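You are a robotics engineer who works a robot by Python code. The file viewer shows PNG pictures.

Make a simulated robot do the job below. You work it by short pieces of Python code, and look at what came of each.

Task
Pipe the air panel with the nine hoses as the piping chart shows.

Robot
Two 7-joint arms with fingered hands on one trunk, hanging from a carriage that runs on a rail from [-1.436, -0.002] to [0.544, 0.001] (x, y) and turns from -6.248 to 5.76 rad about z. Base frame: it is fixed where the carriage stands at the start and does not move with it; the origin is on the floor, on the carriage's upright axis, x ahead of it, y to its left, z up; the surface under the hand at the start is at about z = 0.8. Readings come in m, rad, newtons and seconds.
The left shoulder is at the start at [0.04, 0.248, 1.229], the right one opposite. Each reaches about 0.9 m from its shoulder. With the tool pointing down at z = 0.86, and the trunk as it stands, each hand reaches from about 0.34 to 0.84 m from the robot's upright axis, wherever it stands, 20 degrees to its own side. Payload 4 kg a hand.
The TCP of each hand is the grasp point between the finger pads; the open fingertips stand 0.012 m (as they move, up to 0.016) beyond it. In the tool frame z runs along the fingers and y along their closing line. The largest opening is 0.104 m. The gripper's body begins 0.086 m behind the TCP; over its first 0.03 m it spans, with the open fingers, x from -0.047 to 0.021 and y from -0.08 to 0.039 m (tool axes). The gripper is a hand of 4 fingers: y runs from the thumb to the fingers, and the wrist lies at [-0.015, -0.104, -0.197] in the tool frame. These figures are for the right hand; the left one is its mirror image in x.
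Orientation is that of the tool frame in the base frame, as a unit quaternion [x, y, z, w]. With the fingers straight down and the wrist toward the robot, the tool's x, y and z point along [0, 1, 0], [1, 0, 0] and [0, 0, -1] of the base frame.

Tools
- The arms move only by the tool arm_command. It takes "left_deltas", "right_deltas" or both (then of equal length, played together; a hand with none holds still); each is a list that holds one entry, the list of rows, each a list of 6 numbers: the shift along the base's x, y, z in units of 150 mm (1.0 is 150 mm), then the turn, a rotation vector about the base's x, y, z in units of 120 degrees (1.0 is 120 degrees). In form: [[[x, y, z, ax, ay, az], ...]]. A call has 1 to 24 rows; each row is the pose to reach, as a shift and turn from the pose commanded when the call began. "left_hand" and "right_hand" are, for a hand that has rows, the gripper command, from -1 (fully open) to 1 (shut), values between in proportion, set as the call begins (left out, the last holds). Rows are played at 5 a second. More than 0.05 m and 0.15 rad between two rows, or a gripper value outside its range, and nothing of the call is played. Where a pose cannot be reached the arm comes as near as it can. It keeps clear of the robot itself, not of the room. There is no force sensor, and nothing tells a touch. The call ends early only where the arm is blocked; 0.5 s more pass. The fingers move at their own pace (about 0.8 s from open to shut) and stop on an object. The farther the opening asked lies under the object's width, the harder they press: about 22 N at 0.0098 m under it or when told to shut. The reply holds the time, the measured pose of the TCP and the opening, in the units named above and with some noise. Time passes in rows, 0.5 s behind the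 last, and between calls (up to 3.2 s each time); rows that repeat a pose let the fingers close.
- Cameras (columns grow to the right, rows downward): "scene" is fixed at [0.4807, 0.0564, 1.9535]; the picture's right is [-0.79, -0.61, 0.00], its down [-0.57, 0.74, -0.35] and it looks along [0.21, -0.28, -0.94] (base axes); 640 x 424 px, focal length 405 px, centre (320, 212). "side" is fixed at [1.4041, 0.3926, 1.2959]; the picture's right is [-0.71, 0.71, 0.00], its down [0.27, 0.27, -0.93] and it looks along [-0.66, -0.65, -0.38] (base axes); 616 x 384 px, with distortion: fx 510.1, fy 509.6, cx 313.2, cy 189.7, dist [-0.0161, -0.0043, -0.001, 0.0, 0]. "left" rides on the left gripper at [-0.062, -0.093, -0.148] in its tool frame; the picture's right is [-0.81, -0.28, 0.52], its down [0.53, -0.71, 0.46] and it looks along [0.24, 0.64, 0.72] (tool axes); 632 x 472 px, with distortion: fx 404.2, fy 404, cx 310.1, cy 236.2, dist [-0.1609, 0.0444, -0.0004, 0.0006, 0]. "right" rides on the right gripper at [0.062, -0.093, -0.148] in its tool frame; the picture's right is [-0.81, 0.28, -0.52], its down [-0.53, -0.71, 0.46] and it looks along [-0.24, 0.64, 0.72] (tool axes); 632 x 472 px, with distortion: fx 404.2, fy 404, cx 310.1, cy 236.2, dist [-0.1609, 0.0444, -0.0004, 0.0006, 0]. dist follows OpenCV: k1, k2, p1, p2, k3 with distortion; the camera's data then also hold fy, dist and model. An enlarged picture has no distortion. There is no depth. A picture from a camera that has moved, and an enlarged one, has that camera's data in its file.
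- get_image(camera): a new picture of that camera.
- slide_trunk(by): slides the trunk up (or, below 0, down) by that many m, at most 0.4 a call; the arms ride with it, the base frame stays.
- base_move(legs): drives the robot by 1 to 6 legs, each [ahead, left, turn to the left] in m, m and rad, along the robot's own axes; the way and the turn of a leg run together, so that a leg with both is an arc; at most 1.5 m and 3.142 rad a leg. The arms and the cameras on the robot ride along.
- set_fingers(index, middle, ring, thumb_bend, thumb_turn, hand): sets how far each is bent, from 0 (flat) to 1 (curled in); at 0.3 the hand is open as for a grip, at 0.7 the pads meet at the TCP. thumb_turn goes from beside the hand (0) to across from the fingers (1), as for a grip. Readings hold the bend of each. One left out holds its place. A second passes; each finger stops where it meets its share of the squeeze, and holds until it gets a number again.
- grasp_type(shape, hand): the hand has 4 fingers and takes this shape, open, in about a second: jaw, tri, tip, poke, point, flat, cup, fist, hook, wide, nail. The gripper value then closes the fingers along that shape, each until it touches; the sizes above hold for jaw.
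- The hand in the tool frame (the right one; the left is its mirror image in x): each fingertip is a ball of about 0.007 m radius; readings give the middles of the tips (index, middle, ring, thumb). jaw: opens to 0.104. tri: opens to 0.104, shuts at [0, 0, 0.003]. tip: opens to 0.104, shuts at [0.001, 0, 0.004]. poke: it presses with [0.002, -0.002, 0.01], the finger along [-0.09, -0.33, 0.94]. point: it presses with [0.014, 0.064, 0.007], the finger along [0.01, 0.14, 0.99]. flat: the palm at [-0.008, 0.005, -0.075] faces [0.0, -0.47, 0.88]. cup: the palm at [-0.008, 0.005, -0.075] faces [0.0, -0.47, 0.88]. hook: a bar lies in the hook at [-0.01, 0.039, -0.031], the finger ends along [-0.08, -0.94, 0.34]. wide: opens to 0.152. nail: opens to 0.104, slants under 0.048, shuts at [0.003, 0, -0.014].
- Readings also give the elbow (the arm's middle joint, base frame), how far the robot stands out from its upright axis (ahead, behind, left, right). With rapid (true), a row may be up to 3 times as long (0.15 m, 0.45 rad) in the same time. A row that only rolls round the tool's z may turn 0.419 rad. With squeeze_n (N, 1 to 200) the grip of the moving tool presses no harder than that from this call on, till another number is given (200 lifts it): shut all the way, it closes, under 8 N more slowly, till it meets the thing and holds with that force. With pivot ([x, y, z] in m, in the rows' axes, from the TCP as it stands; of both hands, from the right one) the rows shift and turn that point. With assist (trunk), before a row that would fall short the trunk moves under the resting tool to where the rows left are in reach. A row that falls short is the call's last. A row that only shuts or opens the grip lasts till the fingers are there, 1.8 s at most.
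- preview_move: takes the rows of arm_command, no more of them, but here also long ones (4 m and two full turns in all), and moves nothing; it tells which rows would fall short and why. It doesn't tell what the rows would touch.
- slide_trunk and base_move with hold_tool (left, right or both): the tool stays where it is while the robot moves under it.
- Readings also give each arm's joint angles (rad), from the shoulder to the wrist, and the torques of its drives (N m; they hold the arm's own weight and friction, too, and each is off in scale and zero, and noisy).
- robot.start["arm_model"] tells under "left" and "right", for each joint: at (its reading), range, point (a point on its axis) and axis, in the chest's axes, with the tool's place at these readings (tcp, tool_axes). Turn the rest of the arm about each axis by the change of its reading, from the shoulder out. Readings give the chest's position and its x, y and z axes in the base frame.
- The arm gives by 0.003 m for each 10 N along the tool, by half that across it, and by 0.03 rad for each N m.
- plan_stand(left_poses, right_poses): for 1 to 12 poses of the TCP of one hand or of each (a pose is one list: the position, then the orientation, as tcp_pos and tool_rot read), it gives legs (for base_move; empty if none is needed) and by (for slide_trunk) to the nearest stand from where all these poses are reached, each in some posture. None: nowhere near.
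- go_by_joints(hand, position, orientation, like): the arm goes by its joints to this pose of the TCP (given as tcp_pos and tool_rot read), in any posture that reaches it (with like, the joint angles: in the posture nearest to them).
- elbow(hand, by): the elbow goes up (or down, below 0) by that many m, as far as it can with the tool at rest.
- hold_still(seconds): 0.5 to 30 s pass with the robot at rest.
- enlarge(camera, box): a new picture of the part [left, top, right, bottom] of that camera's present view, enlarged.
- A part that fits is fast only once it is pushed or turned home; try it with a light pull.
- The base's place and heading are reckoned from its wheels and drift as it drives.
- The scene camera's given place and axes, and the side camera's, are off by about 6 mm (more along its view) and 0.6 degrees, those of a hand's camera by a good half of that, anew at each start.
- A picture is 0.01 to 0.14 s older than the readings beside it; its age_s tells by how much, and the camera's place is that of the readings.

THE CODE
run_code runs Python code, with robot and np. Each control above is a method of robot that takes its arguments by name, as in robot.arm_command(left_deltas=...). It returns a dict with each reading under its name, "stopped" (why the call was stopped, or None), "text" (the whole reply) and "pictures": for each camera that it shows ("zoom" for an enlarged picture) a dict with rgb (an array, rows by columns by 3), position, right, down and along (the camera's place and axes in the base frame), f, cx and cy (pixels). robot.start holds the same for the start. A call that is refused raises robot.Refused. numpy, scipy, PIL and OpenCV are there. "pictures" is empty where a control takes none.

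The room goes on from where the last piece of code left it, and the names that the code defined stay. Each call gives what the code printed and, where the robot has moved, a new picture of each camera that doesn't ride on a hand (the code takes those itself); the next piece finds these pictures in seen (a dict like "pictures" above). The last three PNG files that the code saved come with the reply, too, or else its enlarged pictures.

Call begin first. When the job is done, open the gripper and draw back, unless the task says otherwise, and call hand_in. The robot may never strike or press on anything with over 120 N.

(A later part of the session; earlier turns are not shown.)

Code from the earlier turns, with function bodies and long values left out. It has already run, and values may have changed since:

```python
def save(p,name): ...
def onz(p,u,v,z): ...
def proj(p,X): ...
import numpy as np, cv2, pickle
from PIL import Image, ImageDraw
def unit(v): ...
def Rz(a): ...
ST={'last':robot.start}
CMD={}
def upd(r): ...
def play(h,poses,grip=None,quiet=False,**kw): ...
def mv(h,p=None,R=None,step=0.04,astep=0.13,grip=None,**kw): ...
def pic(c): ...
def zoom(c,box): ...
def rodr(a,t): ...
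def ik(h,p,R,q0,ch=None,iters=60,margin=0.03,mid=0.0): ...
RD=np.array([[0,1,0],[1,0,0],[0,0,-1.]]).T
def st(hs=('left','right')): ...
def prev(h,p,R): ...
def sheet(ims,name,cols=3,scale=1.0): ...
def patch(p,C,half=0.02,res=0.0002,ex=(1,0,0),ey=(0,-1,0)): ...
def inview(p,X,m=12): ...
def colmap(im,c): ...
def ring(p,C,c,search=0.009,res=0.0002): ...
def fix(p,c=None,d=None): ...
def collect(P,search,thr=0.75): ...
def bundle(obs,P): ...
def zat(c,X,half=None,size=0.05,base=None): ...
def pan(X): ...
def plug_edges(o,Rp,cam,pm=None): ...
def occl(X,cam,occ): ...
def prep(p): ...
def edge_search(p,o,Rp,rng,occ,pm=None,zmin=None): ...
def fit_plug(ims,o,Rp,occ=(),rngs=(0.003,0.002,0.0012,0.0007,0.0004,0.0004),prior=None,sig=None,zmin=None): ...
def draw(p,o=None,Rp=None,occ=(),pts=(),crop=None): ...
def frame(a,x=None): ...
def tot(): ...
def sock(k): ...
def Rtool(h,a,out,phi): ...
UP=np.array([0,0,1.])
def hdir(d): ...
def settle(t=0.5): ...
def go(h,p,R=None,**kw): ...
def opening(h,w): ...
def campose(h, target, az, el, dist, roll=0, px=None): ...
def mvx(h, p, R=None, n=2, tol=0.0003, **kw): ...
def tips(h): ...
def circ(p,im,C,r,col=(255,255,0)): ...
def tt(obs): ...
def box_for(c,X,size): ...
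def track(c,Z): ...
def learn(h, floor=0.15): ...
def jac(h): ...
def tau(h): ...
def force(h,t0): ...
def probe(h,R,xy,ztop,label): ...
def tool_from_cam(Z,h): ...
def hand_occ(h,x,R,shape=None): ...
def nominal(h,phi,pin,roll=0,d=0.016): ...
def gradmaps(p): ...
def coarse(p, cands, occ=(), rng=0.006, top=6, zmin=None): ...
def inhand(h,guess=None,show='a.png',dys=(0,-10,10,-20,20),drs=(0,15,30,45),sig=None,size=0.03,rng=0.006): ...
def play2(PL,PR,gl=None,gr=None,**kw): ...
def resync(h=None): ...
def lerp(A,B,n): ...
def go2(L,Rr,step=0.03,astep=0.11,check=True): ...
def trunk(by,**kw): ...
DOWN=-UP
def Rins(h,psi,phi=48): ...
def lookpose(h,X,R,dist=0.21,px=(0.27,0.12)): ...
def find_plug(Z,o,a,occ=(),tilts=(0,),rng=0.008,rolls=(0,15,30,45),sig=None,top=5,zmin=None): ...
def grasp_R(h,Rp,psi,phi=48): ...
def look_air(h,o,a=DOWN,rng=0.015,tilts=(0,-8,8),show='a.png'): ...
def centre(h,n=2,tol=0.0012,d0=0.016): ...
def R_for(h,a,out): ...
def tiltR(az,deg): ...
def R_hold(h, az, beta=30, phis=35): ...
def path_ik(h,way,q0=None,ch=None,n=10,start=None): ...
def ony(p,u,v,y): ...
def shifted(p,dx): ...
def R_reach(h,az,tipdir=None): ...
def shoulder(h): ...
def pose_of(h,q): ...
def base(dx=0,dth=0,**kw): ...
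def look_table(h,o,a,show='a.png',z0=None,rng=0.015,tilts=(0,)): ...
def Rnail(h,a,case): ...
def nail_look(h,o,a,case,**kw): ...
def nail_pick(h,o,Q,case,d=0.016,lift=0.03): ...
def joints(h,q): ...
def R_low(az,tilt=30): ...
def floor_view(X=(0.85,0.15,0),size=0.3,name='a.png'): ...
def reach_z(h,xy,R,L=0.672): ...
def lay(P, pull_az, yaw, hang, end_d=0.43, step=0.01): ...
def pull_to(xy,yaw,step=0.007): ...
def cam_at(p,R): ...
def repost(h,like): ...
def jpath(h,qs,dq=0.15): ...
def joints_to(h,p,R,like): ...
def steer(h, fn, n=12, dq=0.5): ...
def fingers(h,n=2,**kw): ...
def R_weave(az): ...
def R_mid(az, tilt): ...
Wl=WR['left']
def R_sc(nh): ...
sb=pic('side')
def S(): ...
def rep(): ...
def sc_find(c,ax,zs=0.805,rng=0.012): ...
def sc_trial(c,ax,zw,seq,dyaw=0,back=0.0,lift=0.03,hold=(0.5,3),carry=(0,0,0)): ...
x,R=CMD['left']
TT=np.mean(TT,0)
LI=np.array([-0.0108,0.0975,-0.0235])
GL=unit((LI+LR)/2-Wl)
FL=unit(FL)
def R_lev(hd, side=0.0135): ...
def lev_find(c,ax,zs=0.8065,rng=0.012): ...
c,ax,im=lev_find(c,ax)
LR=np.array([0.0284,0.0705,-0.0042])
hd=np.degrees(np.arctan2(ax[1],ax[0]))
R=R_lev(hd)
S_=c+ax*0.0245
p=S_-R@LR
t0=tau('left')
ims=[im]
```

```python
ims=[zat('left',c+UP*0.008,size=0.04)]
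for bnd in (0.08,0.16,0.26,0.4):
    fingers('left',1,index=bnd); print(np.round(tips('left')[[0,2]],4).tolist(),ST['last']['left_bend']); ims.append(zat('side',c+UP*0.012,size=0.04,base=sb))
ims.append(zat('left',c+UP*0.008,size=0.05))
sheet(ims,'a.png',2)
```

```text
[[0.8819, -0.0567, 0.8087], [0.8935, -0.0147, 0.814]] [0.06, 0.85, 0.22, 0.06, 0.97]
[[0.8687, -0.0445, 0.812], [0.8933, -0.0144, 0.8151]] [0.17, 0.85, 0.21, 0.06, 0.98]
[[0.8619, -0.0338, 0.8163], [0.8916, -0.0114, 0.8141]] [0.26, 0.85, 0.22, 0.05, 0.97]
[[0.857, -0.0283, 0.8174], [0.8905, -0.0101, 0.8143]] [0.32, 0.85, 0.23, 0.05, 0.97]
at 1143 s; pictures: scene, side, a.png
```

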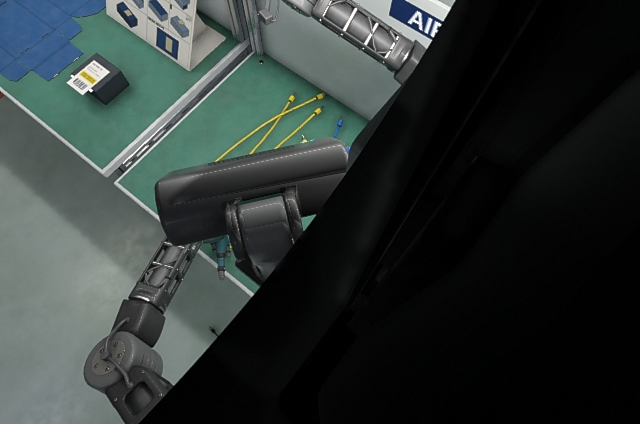

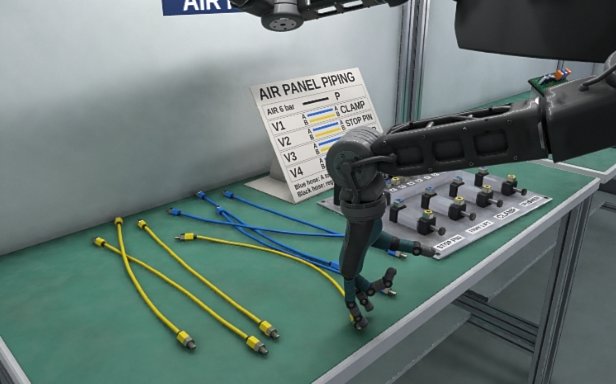

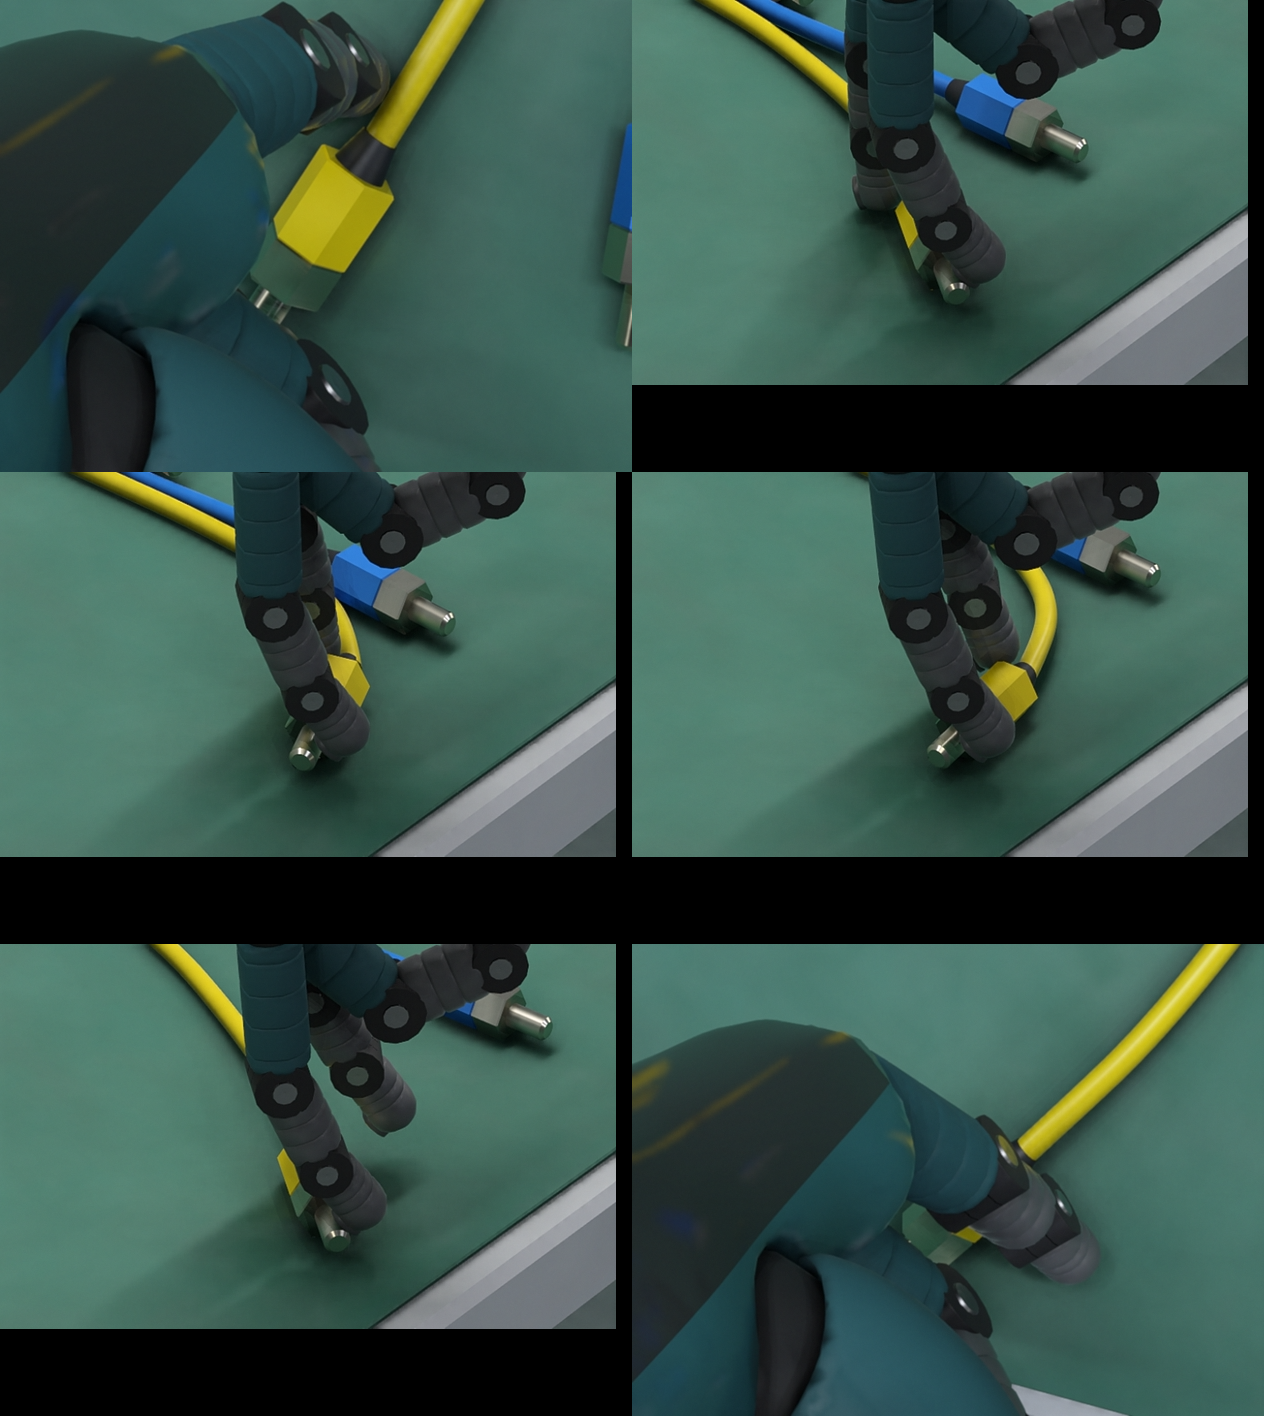

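```python
x,R=CMD['left']; go('left',x+UP*0.08,step=0.01)
robot.grasp_type(shape='tip',hand='left'); settle(); resync()
for tgt,az,el,dist in (([-0.05,0,0.1],35,42,1.05),):
    for roll in (0,40,-40,80,-80):
        p,R=campose('left',tgt,az,el,dist,roll=roll,px=(0.25,-0.15))
        q,e=ik('left',p,R,ST['last']['left_joint angles']); print(roll,np.round(p,2),np.round(q,2),round(e,3))
```

```text
0 [0.54 0.33 0.67] [ 0.67  1.03 -1.95  1.49  2.01 -0.82 -2.45] 0.0
40 [0.51 0.31 0.7 ] [-0.2   1.13 -0.89  1.71  1.57 -1.09 -2.97] 0.01
-40 [0.54 0.37 0.64] [ 0.56  0.92 -1.8   1.21  2.01 -0.95 -1.87] 0.0
80 [0.47 0.32 0.73] [ 0.36  1.3  -1.68  1.71  1.95 -0.87  2.35] 0.0
-80 [0.52 0.42 0.64] [ 0.48  0.84 -1.74  0.93  2.06 -1.06 -1.36] 0.0
at 1146 s; pictures: scene, side
```

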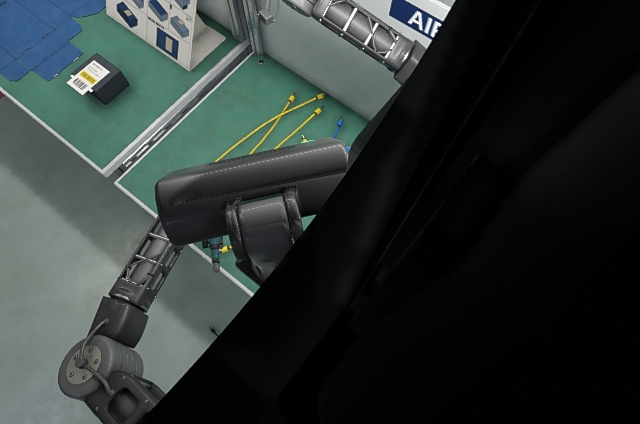

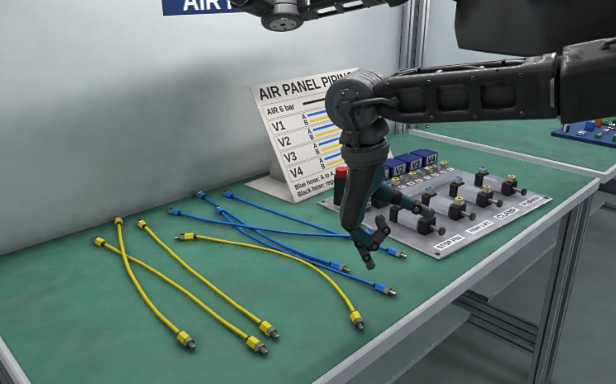

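```python
go('left',[0.75,0.25,0.95],Rz(-40)@RD); st(['left'])
go('left',[0.62,0.38,0.78],Rz(-95)@RD); settle(); st(['left'])
a=pic('left'); save(a,'a.png')
go('left',[0.52,0.40,0.70],Rz(-135)@RD); settle(); st(['left'])
b=pic('left'); save(b,'b.png')
```

```text
left [0.7497, 0.2486, 0.9512] q [0.977, 1.548, -1.639, 2.405, 0.71, -0.559, 0.51] elb [0.4804, 0.5729, 1.3041] open 0.1039
base [0.4049, 0.0008, -0.01] chest [0.4062, 0.001, 1.3268] out [0.755, 0.094, 0.641, 0.604] t 1148.2
left [0.6193, 0.3801, 0.7784] q [0.702, 1.484, -1.782, 1.815, 2.293, -0.571, -2.103] elb [0.4821, 0.5682, 1.279] open 0.1039
base [0.4049, 0.0008, -0.01] chest [0.4061, 0.001, 1.3268] out [0.755, 0.094, 0.632, 0.604] t 1150.8
left [0.5182, 0.4002, 0.6998] q [0.707, 1.286, -2.005, 1.653, 1.99, -0.682, -2.463] elb [0.5142, 0.5526, 1.2296] open 0.1039
base [0.4049, 0.0008, -0.01] chest [0.4056, 0.0007, 1.3253] out [0.755, 0.094, 0.62, 0.604] t 1153.2
at 1153 s; pictures: scene, side, a.png, b.png
```

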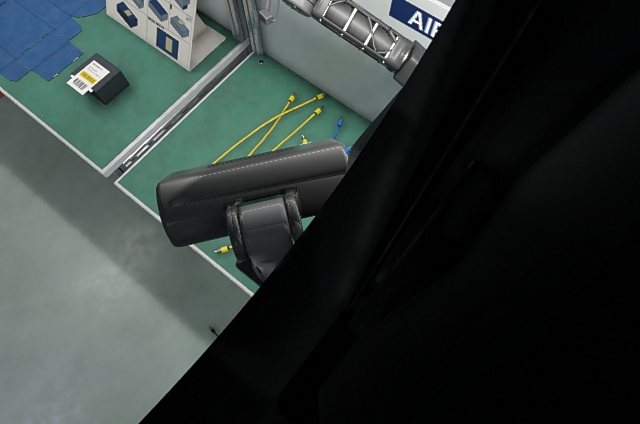

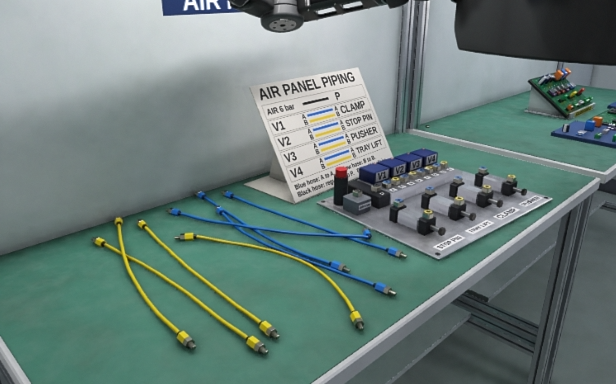

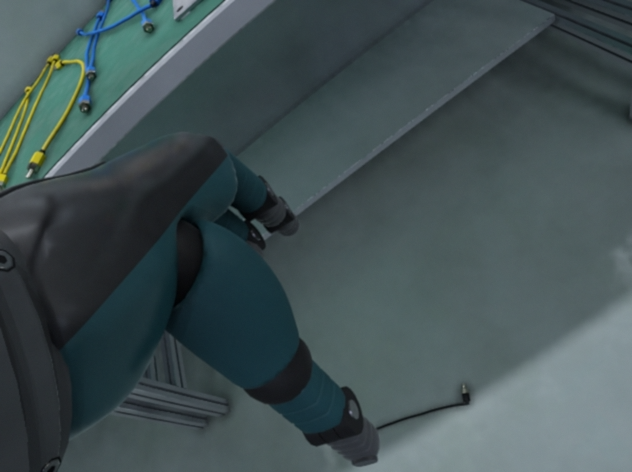

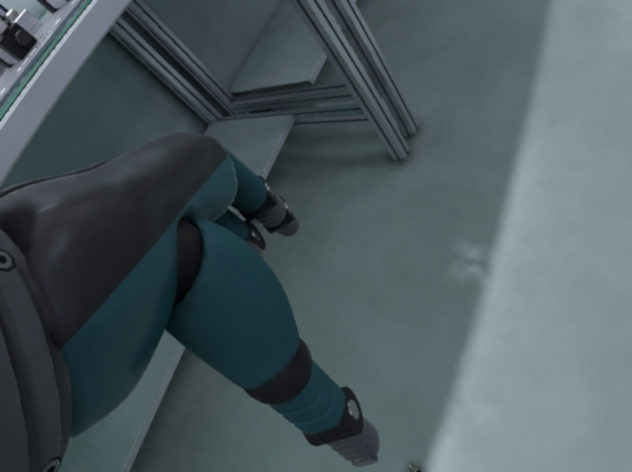

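```python
z=fix(zoom('left',[350,90,470,180]),'left'); save(z,'a.png')
b=fix(b); print([np.round(onz(b,*uv,0),3) for uv in [(403,161),(394,158),(410,152),(414,134)]])
```

```text
[array([-0.058, -0.018,  0.   ]), array([-0.068, -0.05 ,  0.   ]), array([-0.089, -0.006, -0.   ]), array([-0.154, -0.014,  0.   ])]
at 1153 s; pictures: a.png
```

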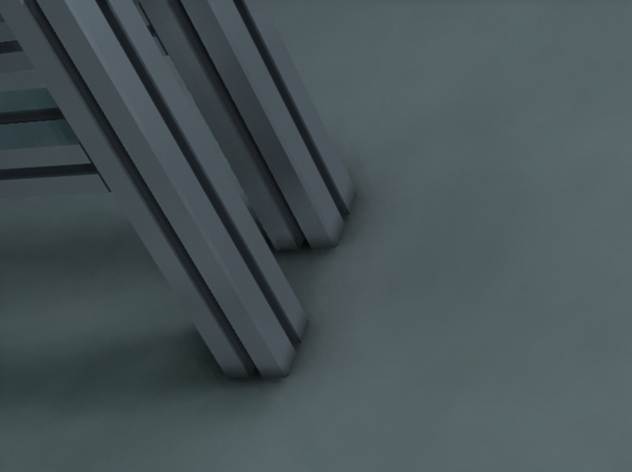

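```python
p,R=campose('left',[-1.2,0,0.6],14,12,1.9,roll=-20,px=(0.25,-0.15))
q,e=ik('left',p,R,ST['last']['left_joint angles']); print(np.round(p,2),np.round(q,2),round(e,3))
go('left',p,R); settle(); st(['left']); a=fix(pic('left'))
im=draw(a,pts=[[x,0.03,0.8] for x in (-0.1,-0.5,-1.0,-1.436,-1.6)]); Image.fromarray(im).save('a.png')
save(zat('left',[-1.3,0,0.6],size=0.45),'b.png')
```

```text
[0.46 0.36 0.91] [ 1.    1.37 -2.02  2.    2.   -1.6  -2.04] 0.0
left [0.4645, 0.3612, 0.9105] q [0.937, 1.375, -1.951, 1.997, 1.986, -1.6, -2.033] elb [0.5173, 0.5622, 1.2665] open 0.1039
base [0.4049, 0.0008, -0.01] chest [0.4048, 0.0011, 1.3282] out [0.755, 0.094, 0.633, 0.604] t 1155.4
at 1155 s; pictures: scene, side, a.png, b.png
```

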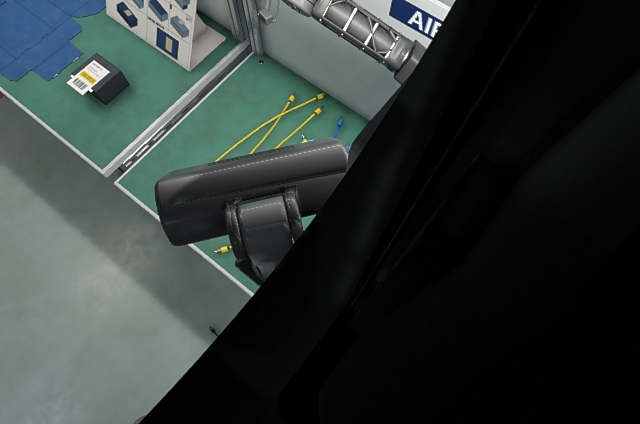

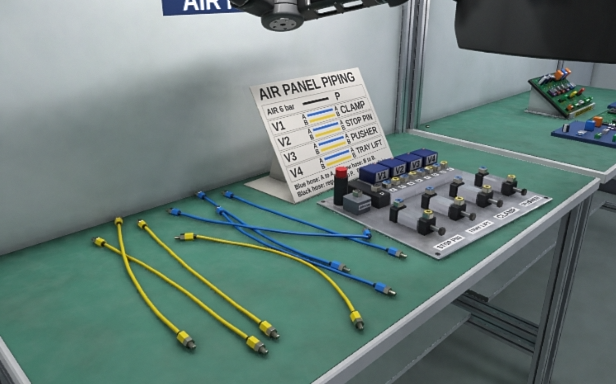

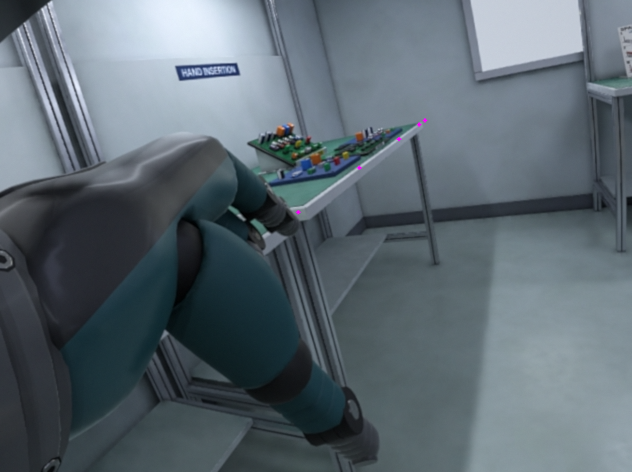

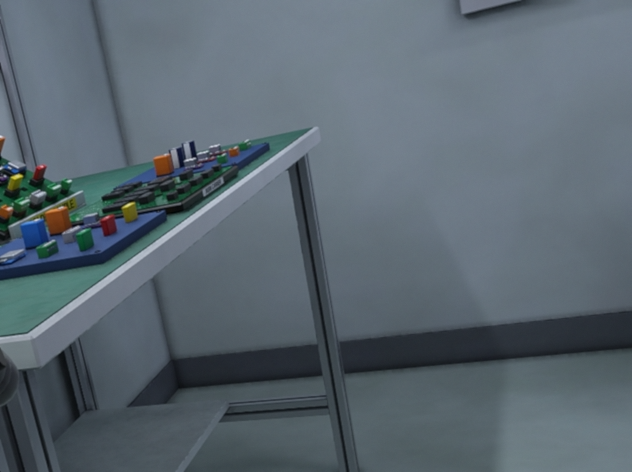

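```python
go('left',[0.62,0.40,0.90],Rz(-95)@RD); st(['left'])
Rn=Rnail('left',hdir(65),'A'); print(np.round(Rn,2))
joints_to('left',[0.80,0.22,1.0],Rz(-25)@RD,[0.9,0.9,-1.0,1.9,0.6,-0.8,0.3]); st(['left'])
r=upd(robot.grasp_type(shape='nail',hand='left'))
sb=pic('side'); b=zat('side',[0.89,-0.03,0.81],size=0.06,base=sb); save(b,'b.png')
```

```text
left [0.6222, 0.3999, 0.8989] q [1.114, 1.822, -1.916, 2.08, 2.11, -0.846, -1.887] elb [0.3993, 0.5703, 1.3396] open 0.1039
base [0.4049, 0.0008, -0.01] chest [0.4055, 0.0012, 1.3275] out [0.755, 0.094, 0.634, 0.604] t 1158.2
[[ 0.42  0.91 -0.  ]
 [ 0.91 -0.42 -0.  ]
 [-0.    0.   -1.  ]]
left [0.7999, 0.2187, 1.0002] q [0.518, 1.365, -0.948, 2.428, 0.7, -0.932, 0.763] elb [0.5112, 0.561, 1.2559] open 0.1039
base [0.4049, 0.0008, -0.01] chest [0.4053, 0.0013, 1.3261] out [0.755, 0.094, 0.633, 0.604] t 1162.4
at 1163 s; pictures: scene, side, b.png
```

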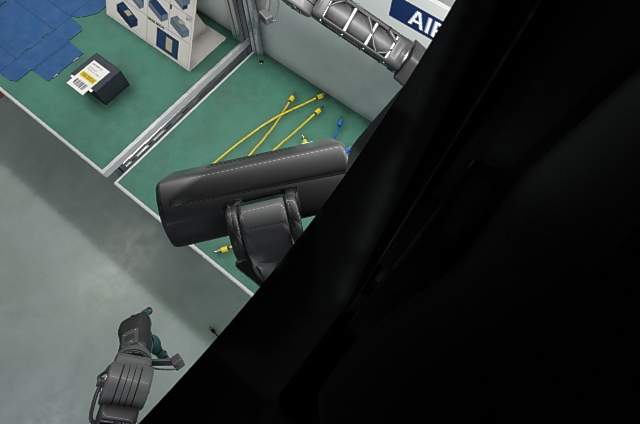

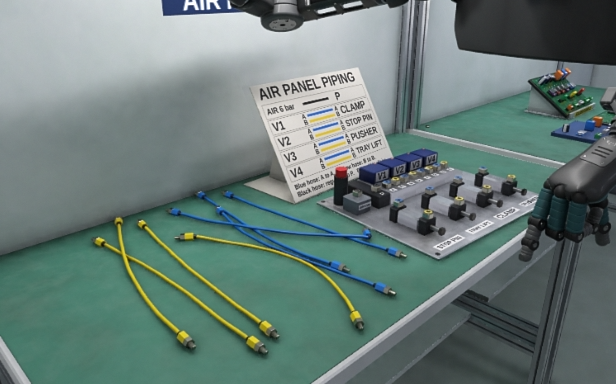

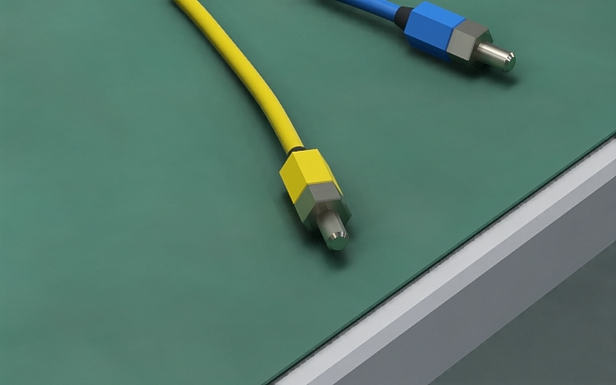

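```python
r0=onz(b,298,155,0.805); r1=onz(b,338,241,0.805); ax=unit(r1-r0); o=r1-ax*0.012; print(o,ax)
o,Q,s,im=nail_look('left',o,ax,'A',z0=0.806); st(['left'])
if s>0.55:
    nail_pick('left',o,Q,'A',lift=0.06)
    x,R=CMD['left']; hd=np.degrees(np.arctan2(Q[1,2],Q[0,2])); R2=Rz(85-hd)@R
    go('left',[0.895,-0.10,x[2]],R2,step=0.015); go('left',[0.895,-0.085,x[2]-0.058],step=0.01); mv('left',grip=0.3); go('left',[0.895,-0.085,x[2]+0.04],step=0.01); st(['left'])
```

```text
[ 0.89   -0.0224  0.805 ] [0.5509 0.8345 0.    ]
plug [ 0.8889 -0.0196  0.8065] moved [-1.1  2.9  0.5] axis [ 0.58  0.81 -0.07] corner tilt 0 score 0.75
left [0.894, 0.037, 0.8523] q [0.597, 0.571, -1.169, 1.752, 0.431, -0.942, 0.583] elb [0.6195, 0.3967, 1.0958] open 0.0264
base [0.4049, 0.0008, -0.01] chest [0.4064, 0.0001, 1.326] out [0.755, 0.094, 0.477, 0.604] t 1165.6
nail pick F [-1.7  2.7  5. ] opening 0.0137 0.0086
left [0.8956, -0.0832, 0.8947] q [0.578, 0.106, -1.133, 1.581, 0.0, -1.415, 1.068] elb [0.6371, 0.254, 1.0593] open 0.0364
base [0.4049, 0.0008, -0.01] chest [0.4063, -0.0, 1.3261] out [0.755, 0.094, 0.324, 0.604] t 1180.1
at 1180 s; pictures: scene, side, a.png
```

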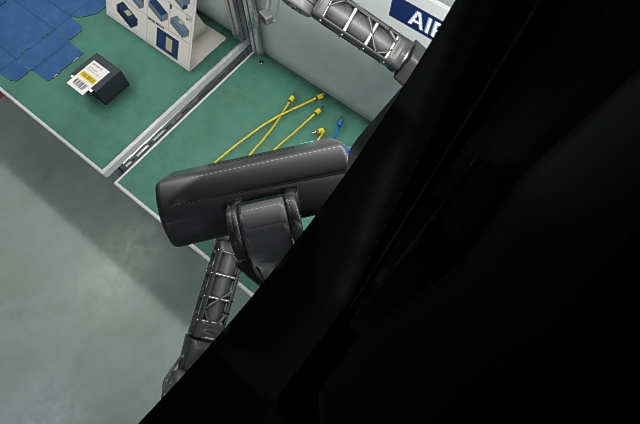

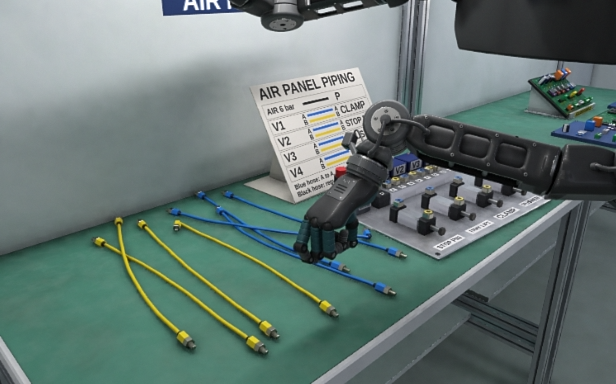

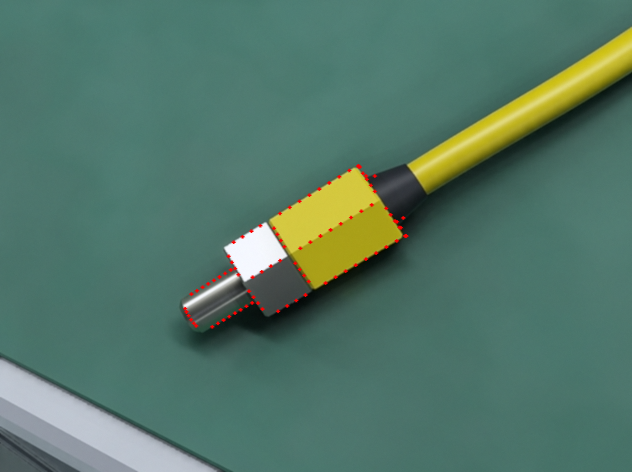

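```python
x,R=CMD['left']; go('left',x+UP*0.04); upd(robot.grasp_type(shape='jaw',hand='left'))
fingers('left',3,index=0.0,middle=0.85,ring=0.17,thumb_bend=0.1)
def avgtips(n=4):
    T=[]
    for i in range(n):
        x,R=CMD['left']; mv('left',x+UP*0.003*(1 if i%2==0 else -1)); T.append(ST['last']['left_fingertips'])
    return np.mean(T,0)
T0=avgtips(6); fingers('left',1,index=0.05,ring=0.13); T1=avgtips(6); fingers('left',1,index=0.0,ring=0.17)
print(T0[[0,2]],T1[[0,2]],np.linalg.norm(T0[0]-T0[2]),np.linalg.norm(T1[0]-T1[2]),np.linalg.norm(T1[[0,2]]-Wl,axis=1))
```

```text
[[-0.0125  0.0954 -0.025 ]
 [ 0.0285  0.0768 -0.0073]] [[-0.0113  0.0912 -0.0194]
 [ 0.0303  0.0829 -0.01  ]] 0.04837613047774698 0.04344893554507406 [0.2657 0.2653]
at 1193 s; pictures: scene, side
```

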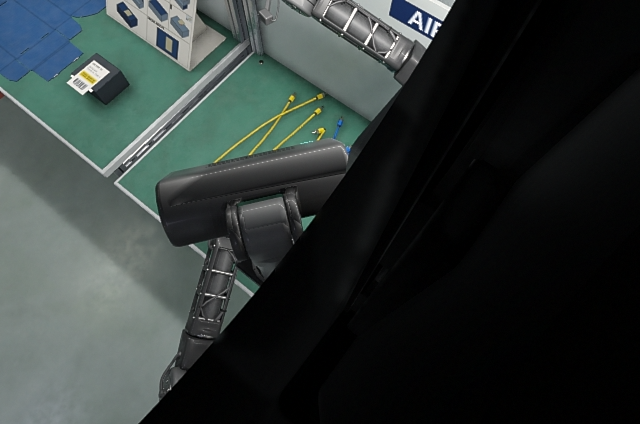

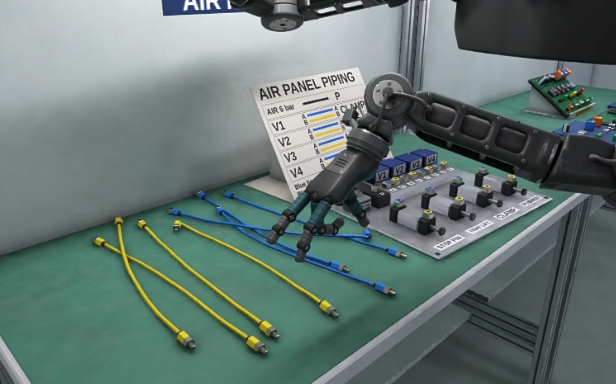

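```python
NC=(T0[0]+T0[2]+T1[0]+T1[2])/4; GN=unit(NC-Wl); LN=unit(np.array([1,0,0])-GN*GN[0]); FN=np.cross(GN,LN); FN*=np.sign(-FN[1])
def R_n(hd,ang=-6.7):
    a=LN*np.cos(np.radians(ang))+FN*np.sin(np.radians(ang)); w=hdir(hd)
    return np.c_[DOWN,w,np.cross(DOWN,w)]@np.c_[GN,a,np.cross(GN,a)].T
c=np.array([0.895,-0.085,0.8065]); ax=hdir(85); R=R_n(85); p=c-R@NC; p[2]=0.800+0.275-(R@Wl)[2]
go('left',p+UP*0.06,R); go('left',p+UP*0.025,R,step=0.015); settle(); st(['left'])
c,ax,im=lev_find(c,ax,rng=0.02); Image.fromarray(im).save('a.png')
```

```text
left [0.8254, -0.0969, 0.8885] q [0.81, -0.052, -1.124, 1.14, 0.82, -1.7, 1.049] elb [0.6894, 0.2022, 1.1124] open 0.1575
base [0.4049, 0.0008, -0.01] chest [0.4064, 0.0001, 1.3257] out [0.755, 0.094, 0.312, 0.604] t 1197.0
plug [ 0.8952 -0.0724  0.8071] [ 0.8952 -0.0722  0.8065] hd 81 score 0.77
at 1197 s; pictures: scene, side, a.png
```

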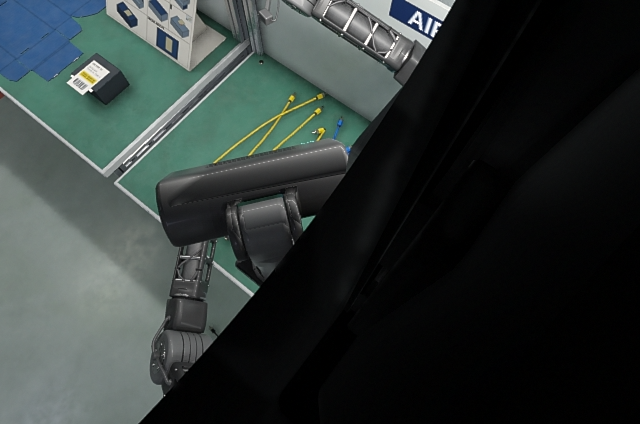

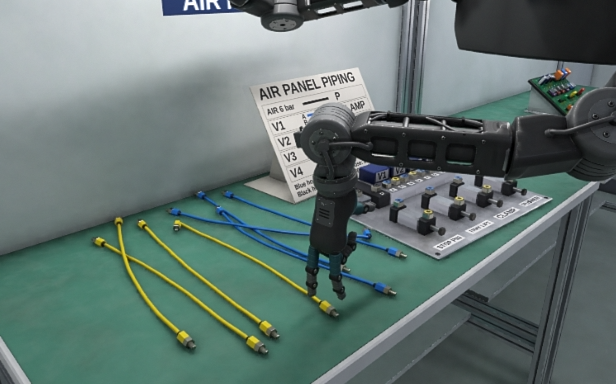

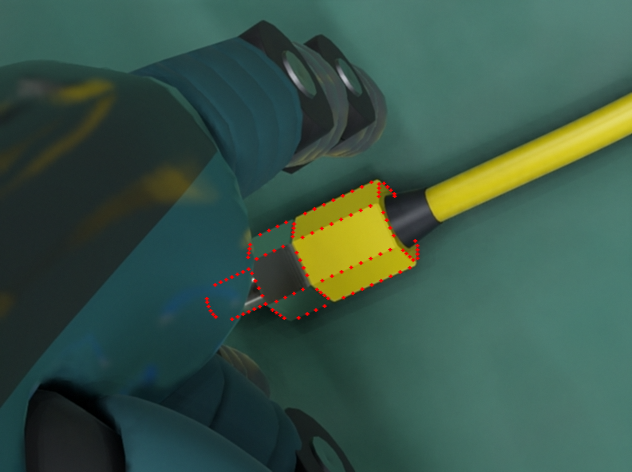

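```python
upd(robot.elbow(hand='left',by=0.06)); settle()
def rep2(): t=np.array(ST['last']['left_fingertips']); print(ST['last']['time'],ST['last']['left_bend'][:3],round(np.linalg.norm(t[0]-t[2]),4),np.round(tips('left')[[0,2],2],4))
def n_trial(c,ax,zw,seq,ang=-6.7,lift=0.04,holds=(2,3,5),dax=0.001):
    hd=np.degrees(np.arctan2(ax[1],ax[0])); R=R_n(hd,ang); p=c+ax*dax-R@NC; p[2]=zw-(R@Wl)[2]
    go('left',p+UP*0.014,R,step=0.008); learn('left'); t0=tau('left'); go('left',p,R,step=0.004); rep2(); print(np.round(force('left',t0),1))
    S=lambda dz=0.012: zat('side',c+UP*dz,size=0.035,base=sb)
    ims=[S()]
    for kw in seq: fingers('left',1,**kw); rep2()
    ims.append(S())
    play('left',[(p+UP*lift*k,R) for k in (0.15,0.5,1)]); rep2(); ims.append(S(0.028))
    for t in holds: settle(t); rep2(); ims.append(S(0.028))
    return ims
ims=n_trial(c,ax,0.800+0.2745,[dict(index=0.06,ring=0.10)])
sheet(ims,'a.png',2)
```

```text
1201.4 [0.0, 0.85, 0.17] 0.049 [0.8101 0.8118]
[-1.   0.3  1.6]
1202.6 [0.02, 0.85, 0.09] 0.0419 [0.8096 0.8102]
1203.8 [0.06, 0.85, 0.1] 0.0427 [0.8504 0.8519]
1205.8 [0.06, 0.85, 0.1] 0.0427 [0.8499 0.8513]
1208.8 [0.06, 0.85, 0.1] 0.0427 [0.8499 0.8513]
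1213.8 [0.06, 0.85, 0.1] 0.0427 [0.8499 0.8513]
at 1214 s; pictures: scene, side, a.png
```

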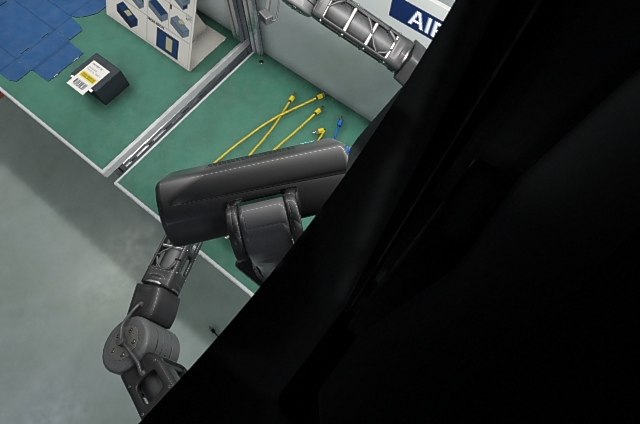

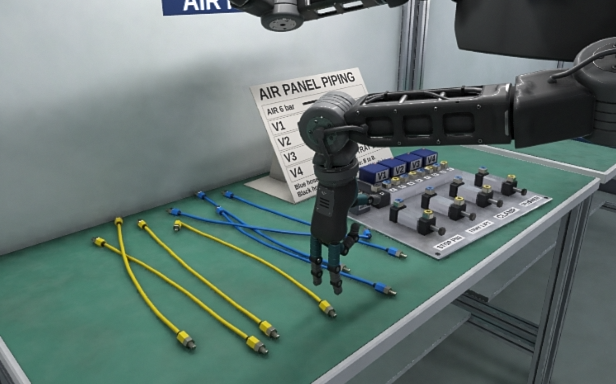

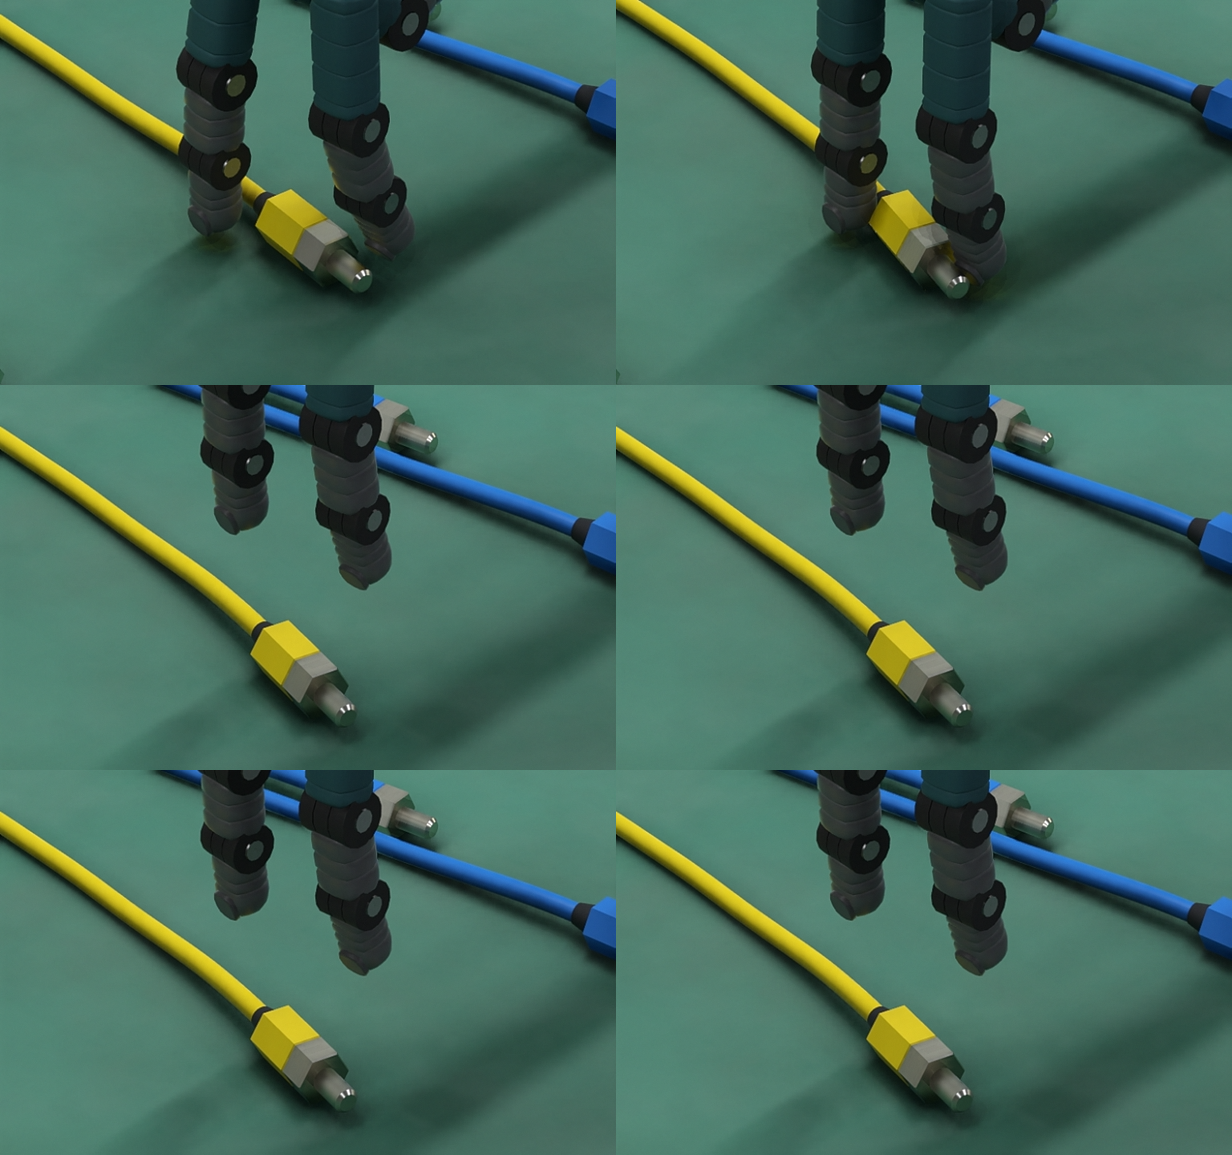

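```python
fingers('left',1,index=0.0,ring=0.17); x,R=CMD['left']; go('left',x+DOWN*0.015); settle()
c,ax,im=lev_find(c,Rz(-6)@ax,rng=0.012)
hd=np.degrees(np.arctan2(ax[1],ax[0])); R=R_n(hd,-10); p=c+ax*0.001-R@NC; p[2]=0.800+0.2755-(R@Wl)[2]
go('left',p+UP*0.014,R,step=0.008); learn('left'); go('left',p,R,step=0.004); rep2()
ims=[]
def both(): 
    z=zat('left',c,size=0.035); s_=zat('side',c+UP*0.004,size=0.028,base=sb); T=tips('left')[[0,2]]
    ims.extend([draw(z,pts=[T]),draw(s_,pts=[T])])
both()
for kw in (dict(index=0.05,ring=0.12),dict(index=0.09,ring=0.08),dict(index=0.12,ring=0.05)): fingers('left',1,**kw); rep2(); both()
go('left',p+UP*0.012,R,step=0.006); rep2(); both()
sheet(ims[:4],'a.png',2); sheet(ims[4:],'b.png',2)
```

```text
plug [ 0.8963 -0.0727  0.8076] [ 0.8965 -0.0723  0.8065] hd 75 score 0.71
1217.8 [0.0, 0.85, 0.17] 0.0487 [0.8112 0.8128]
1218.7 [0.03, 0.85, 0.12] 0.042 [0.8096 0.812 ]
1220.0 [0.07, 0.85, 0.05] 0.0417 [0.8114 0.8104]
1221.5 [0.11, 0.85, 0.06] 0.0435 [0.8107 0.8109]
1222.4 [0.11, 0.85, 0.05] 0.0425 [0.8228 0.8224]
at 1222 s; pictures: scene, side, a.png, b.png
```

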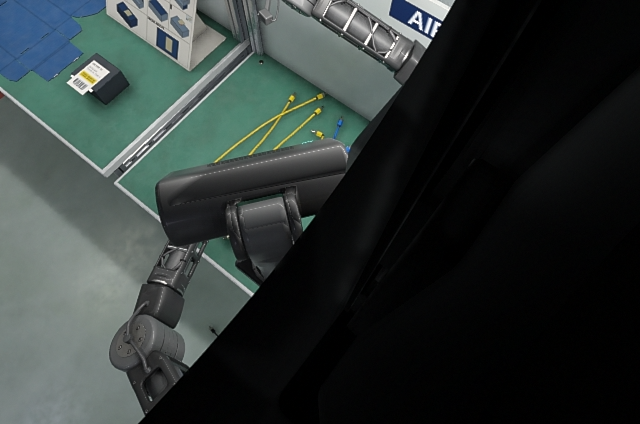

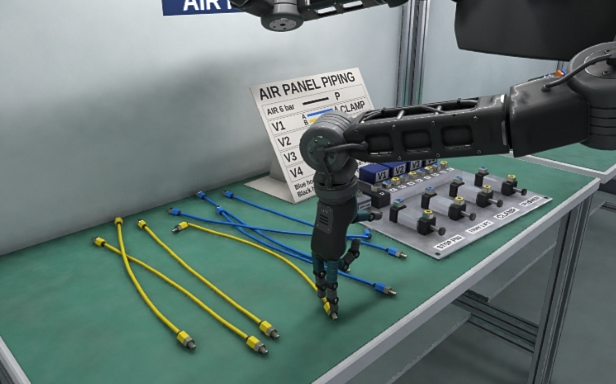

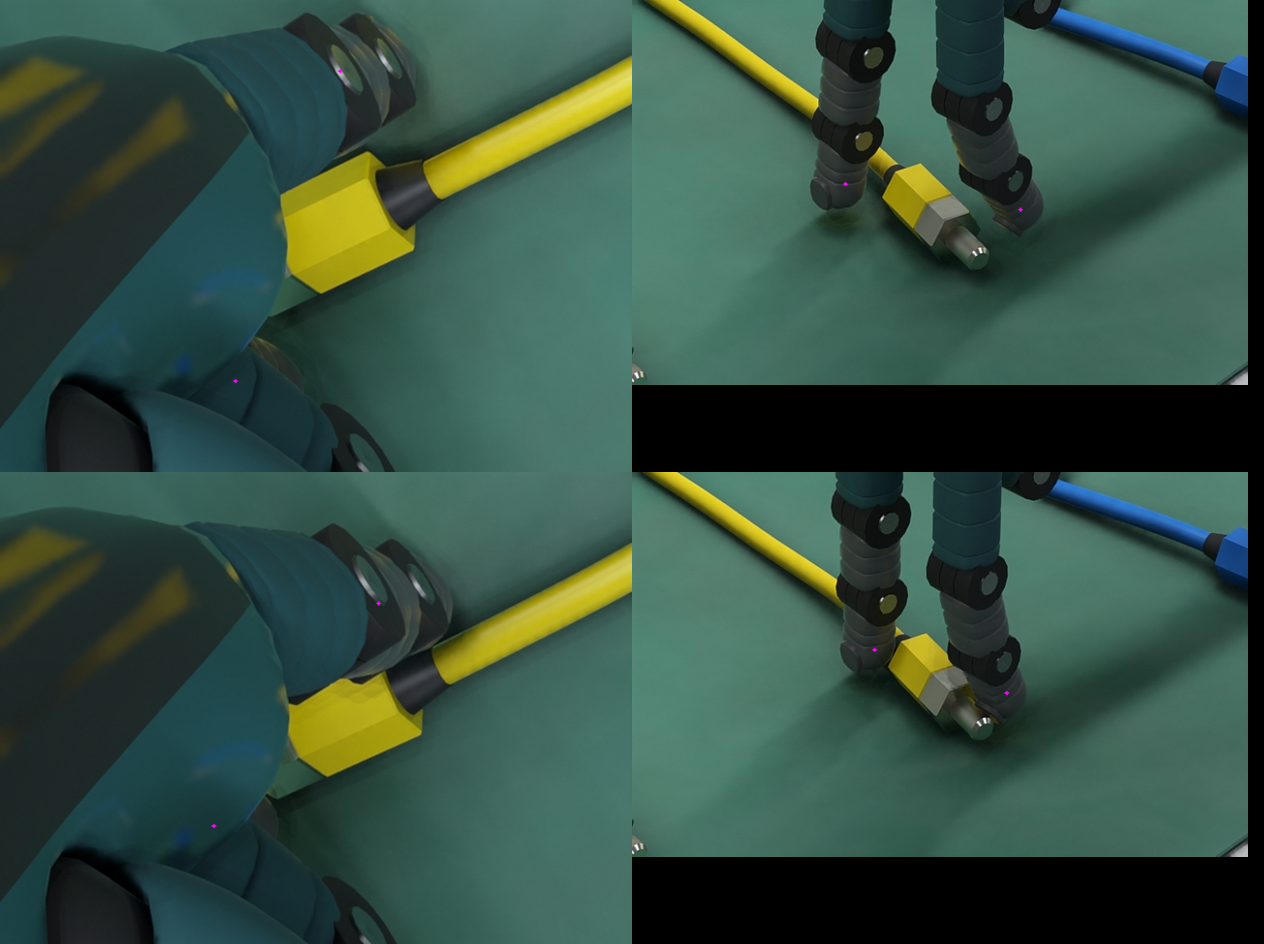

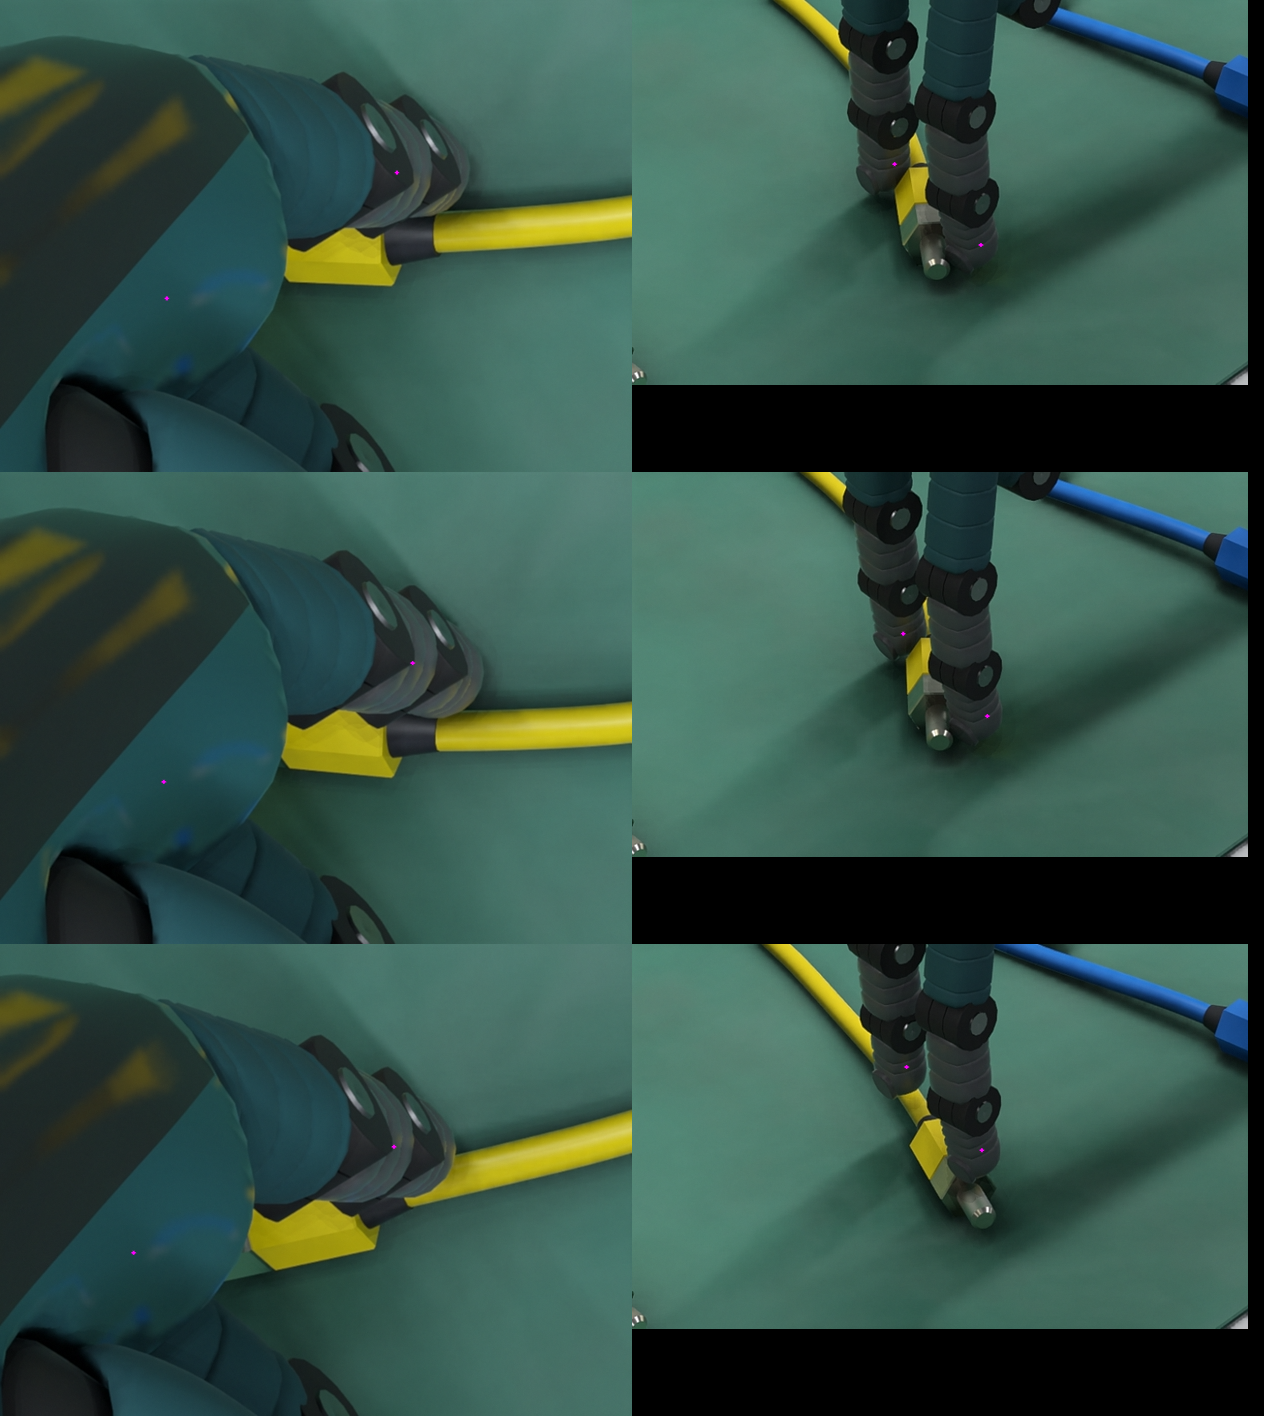

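```python
x,R=CMD['left']; go('left',x+UP*0.025,step=0.01); fingers('left',1,index=0.0,ring=0.17); settle()
c,ax,im=lev_find(c,Rz(-8)@ax,rng=0.012)
fingers('left',3,index=0.5,middle=0.06,ring=0.5); TM=avgtips(4)[1]; print(TM,np.linalg.norm(TM-Wl))
R=CMD['left'][1]; P=c-ax*(0.012+0.013); p=P-R@TM; p[2]=0.800+0.0125-(R@TM)[2]
go('left',p+UP*0.012,R,step=0.008); learn('left'); t0=tau('left'); ims=[im]
for dz in (0.003,0.001,-0.001):
    go('left',p+UP*dz,step=0.003); settle(); print(dz,np.round(tips('left')[1],4),np.round(force('left',t0),1),ST['last']['left_bend']); ims.append(zat('side',c+UP*0.008,size=0.03,base=sb))
settle(5); ims.append(zat('side',c+UP*0.008,size=0.03,base=sb)); ims.append(zat('left',c,size=0.04))
sheet(ims,'a.png',2)
```

```text
plug [ 0.8986 -0.0683  0.8071] [ 0.8987 -0.0681  0.8065] hd 63 score 0.66
[ 0.0109  0.0975 -0.0122] 0.27393873402642427
0.003 [ 0.8811 -0.1039  0.8152] [ 0.  -0.8 -0.2] [0.5, 0.06, 0.5, 0.04, 0.97]
0.001 [ 0.8812 -0.1034  0.8142] [ 0.3 -1.7  0.7] [0.5, 0.06, 0.5, 0.04, 0.97]
-0.001 [ 0.8818 -0.1034  0.8123] [ 0.4 -0.6  2.3] [0.5, 0.06, 0.5, 0.04, 0.97]
at 1241 s; pictures: scene, side, a.png
```

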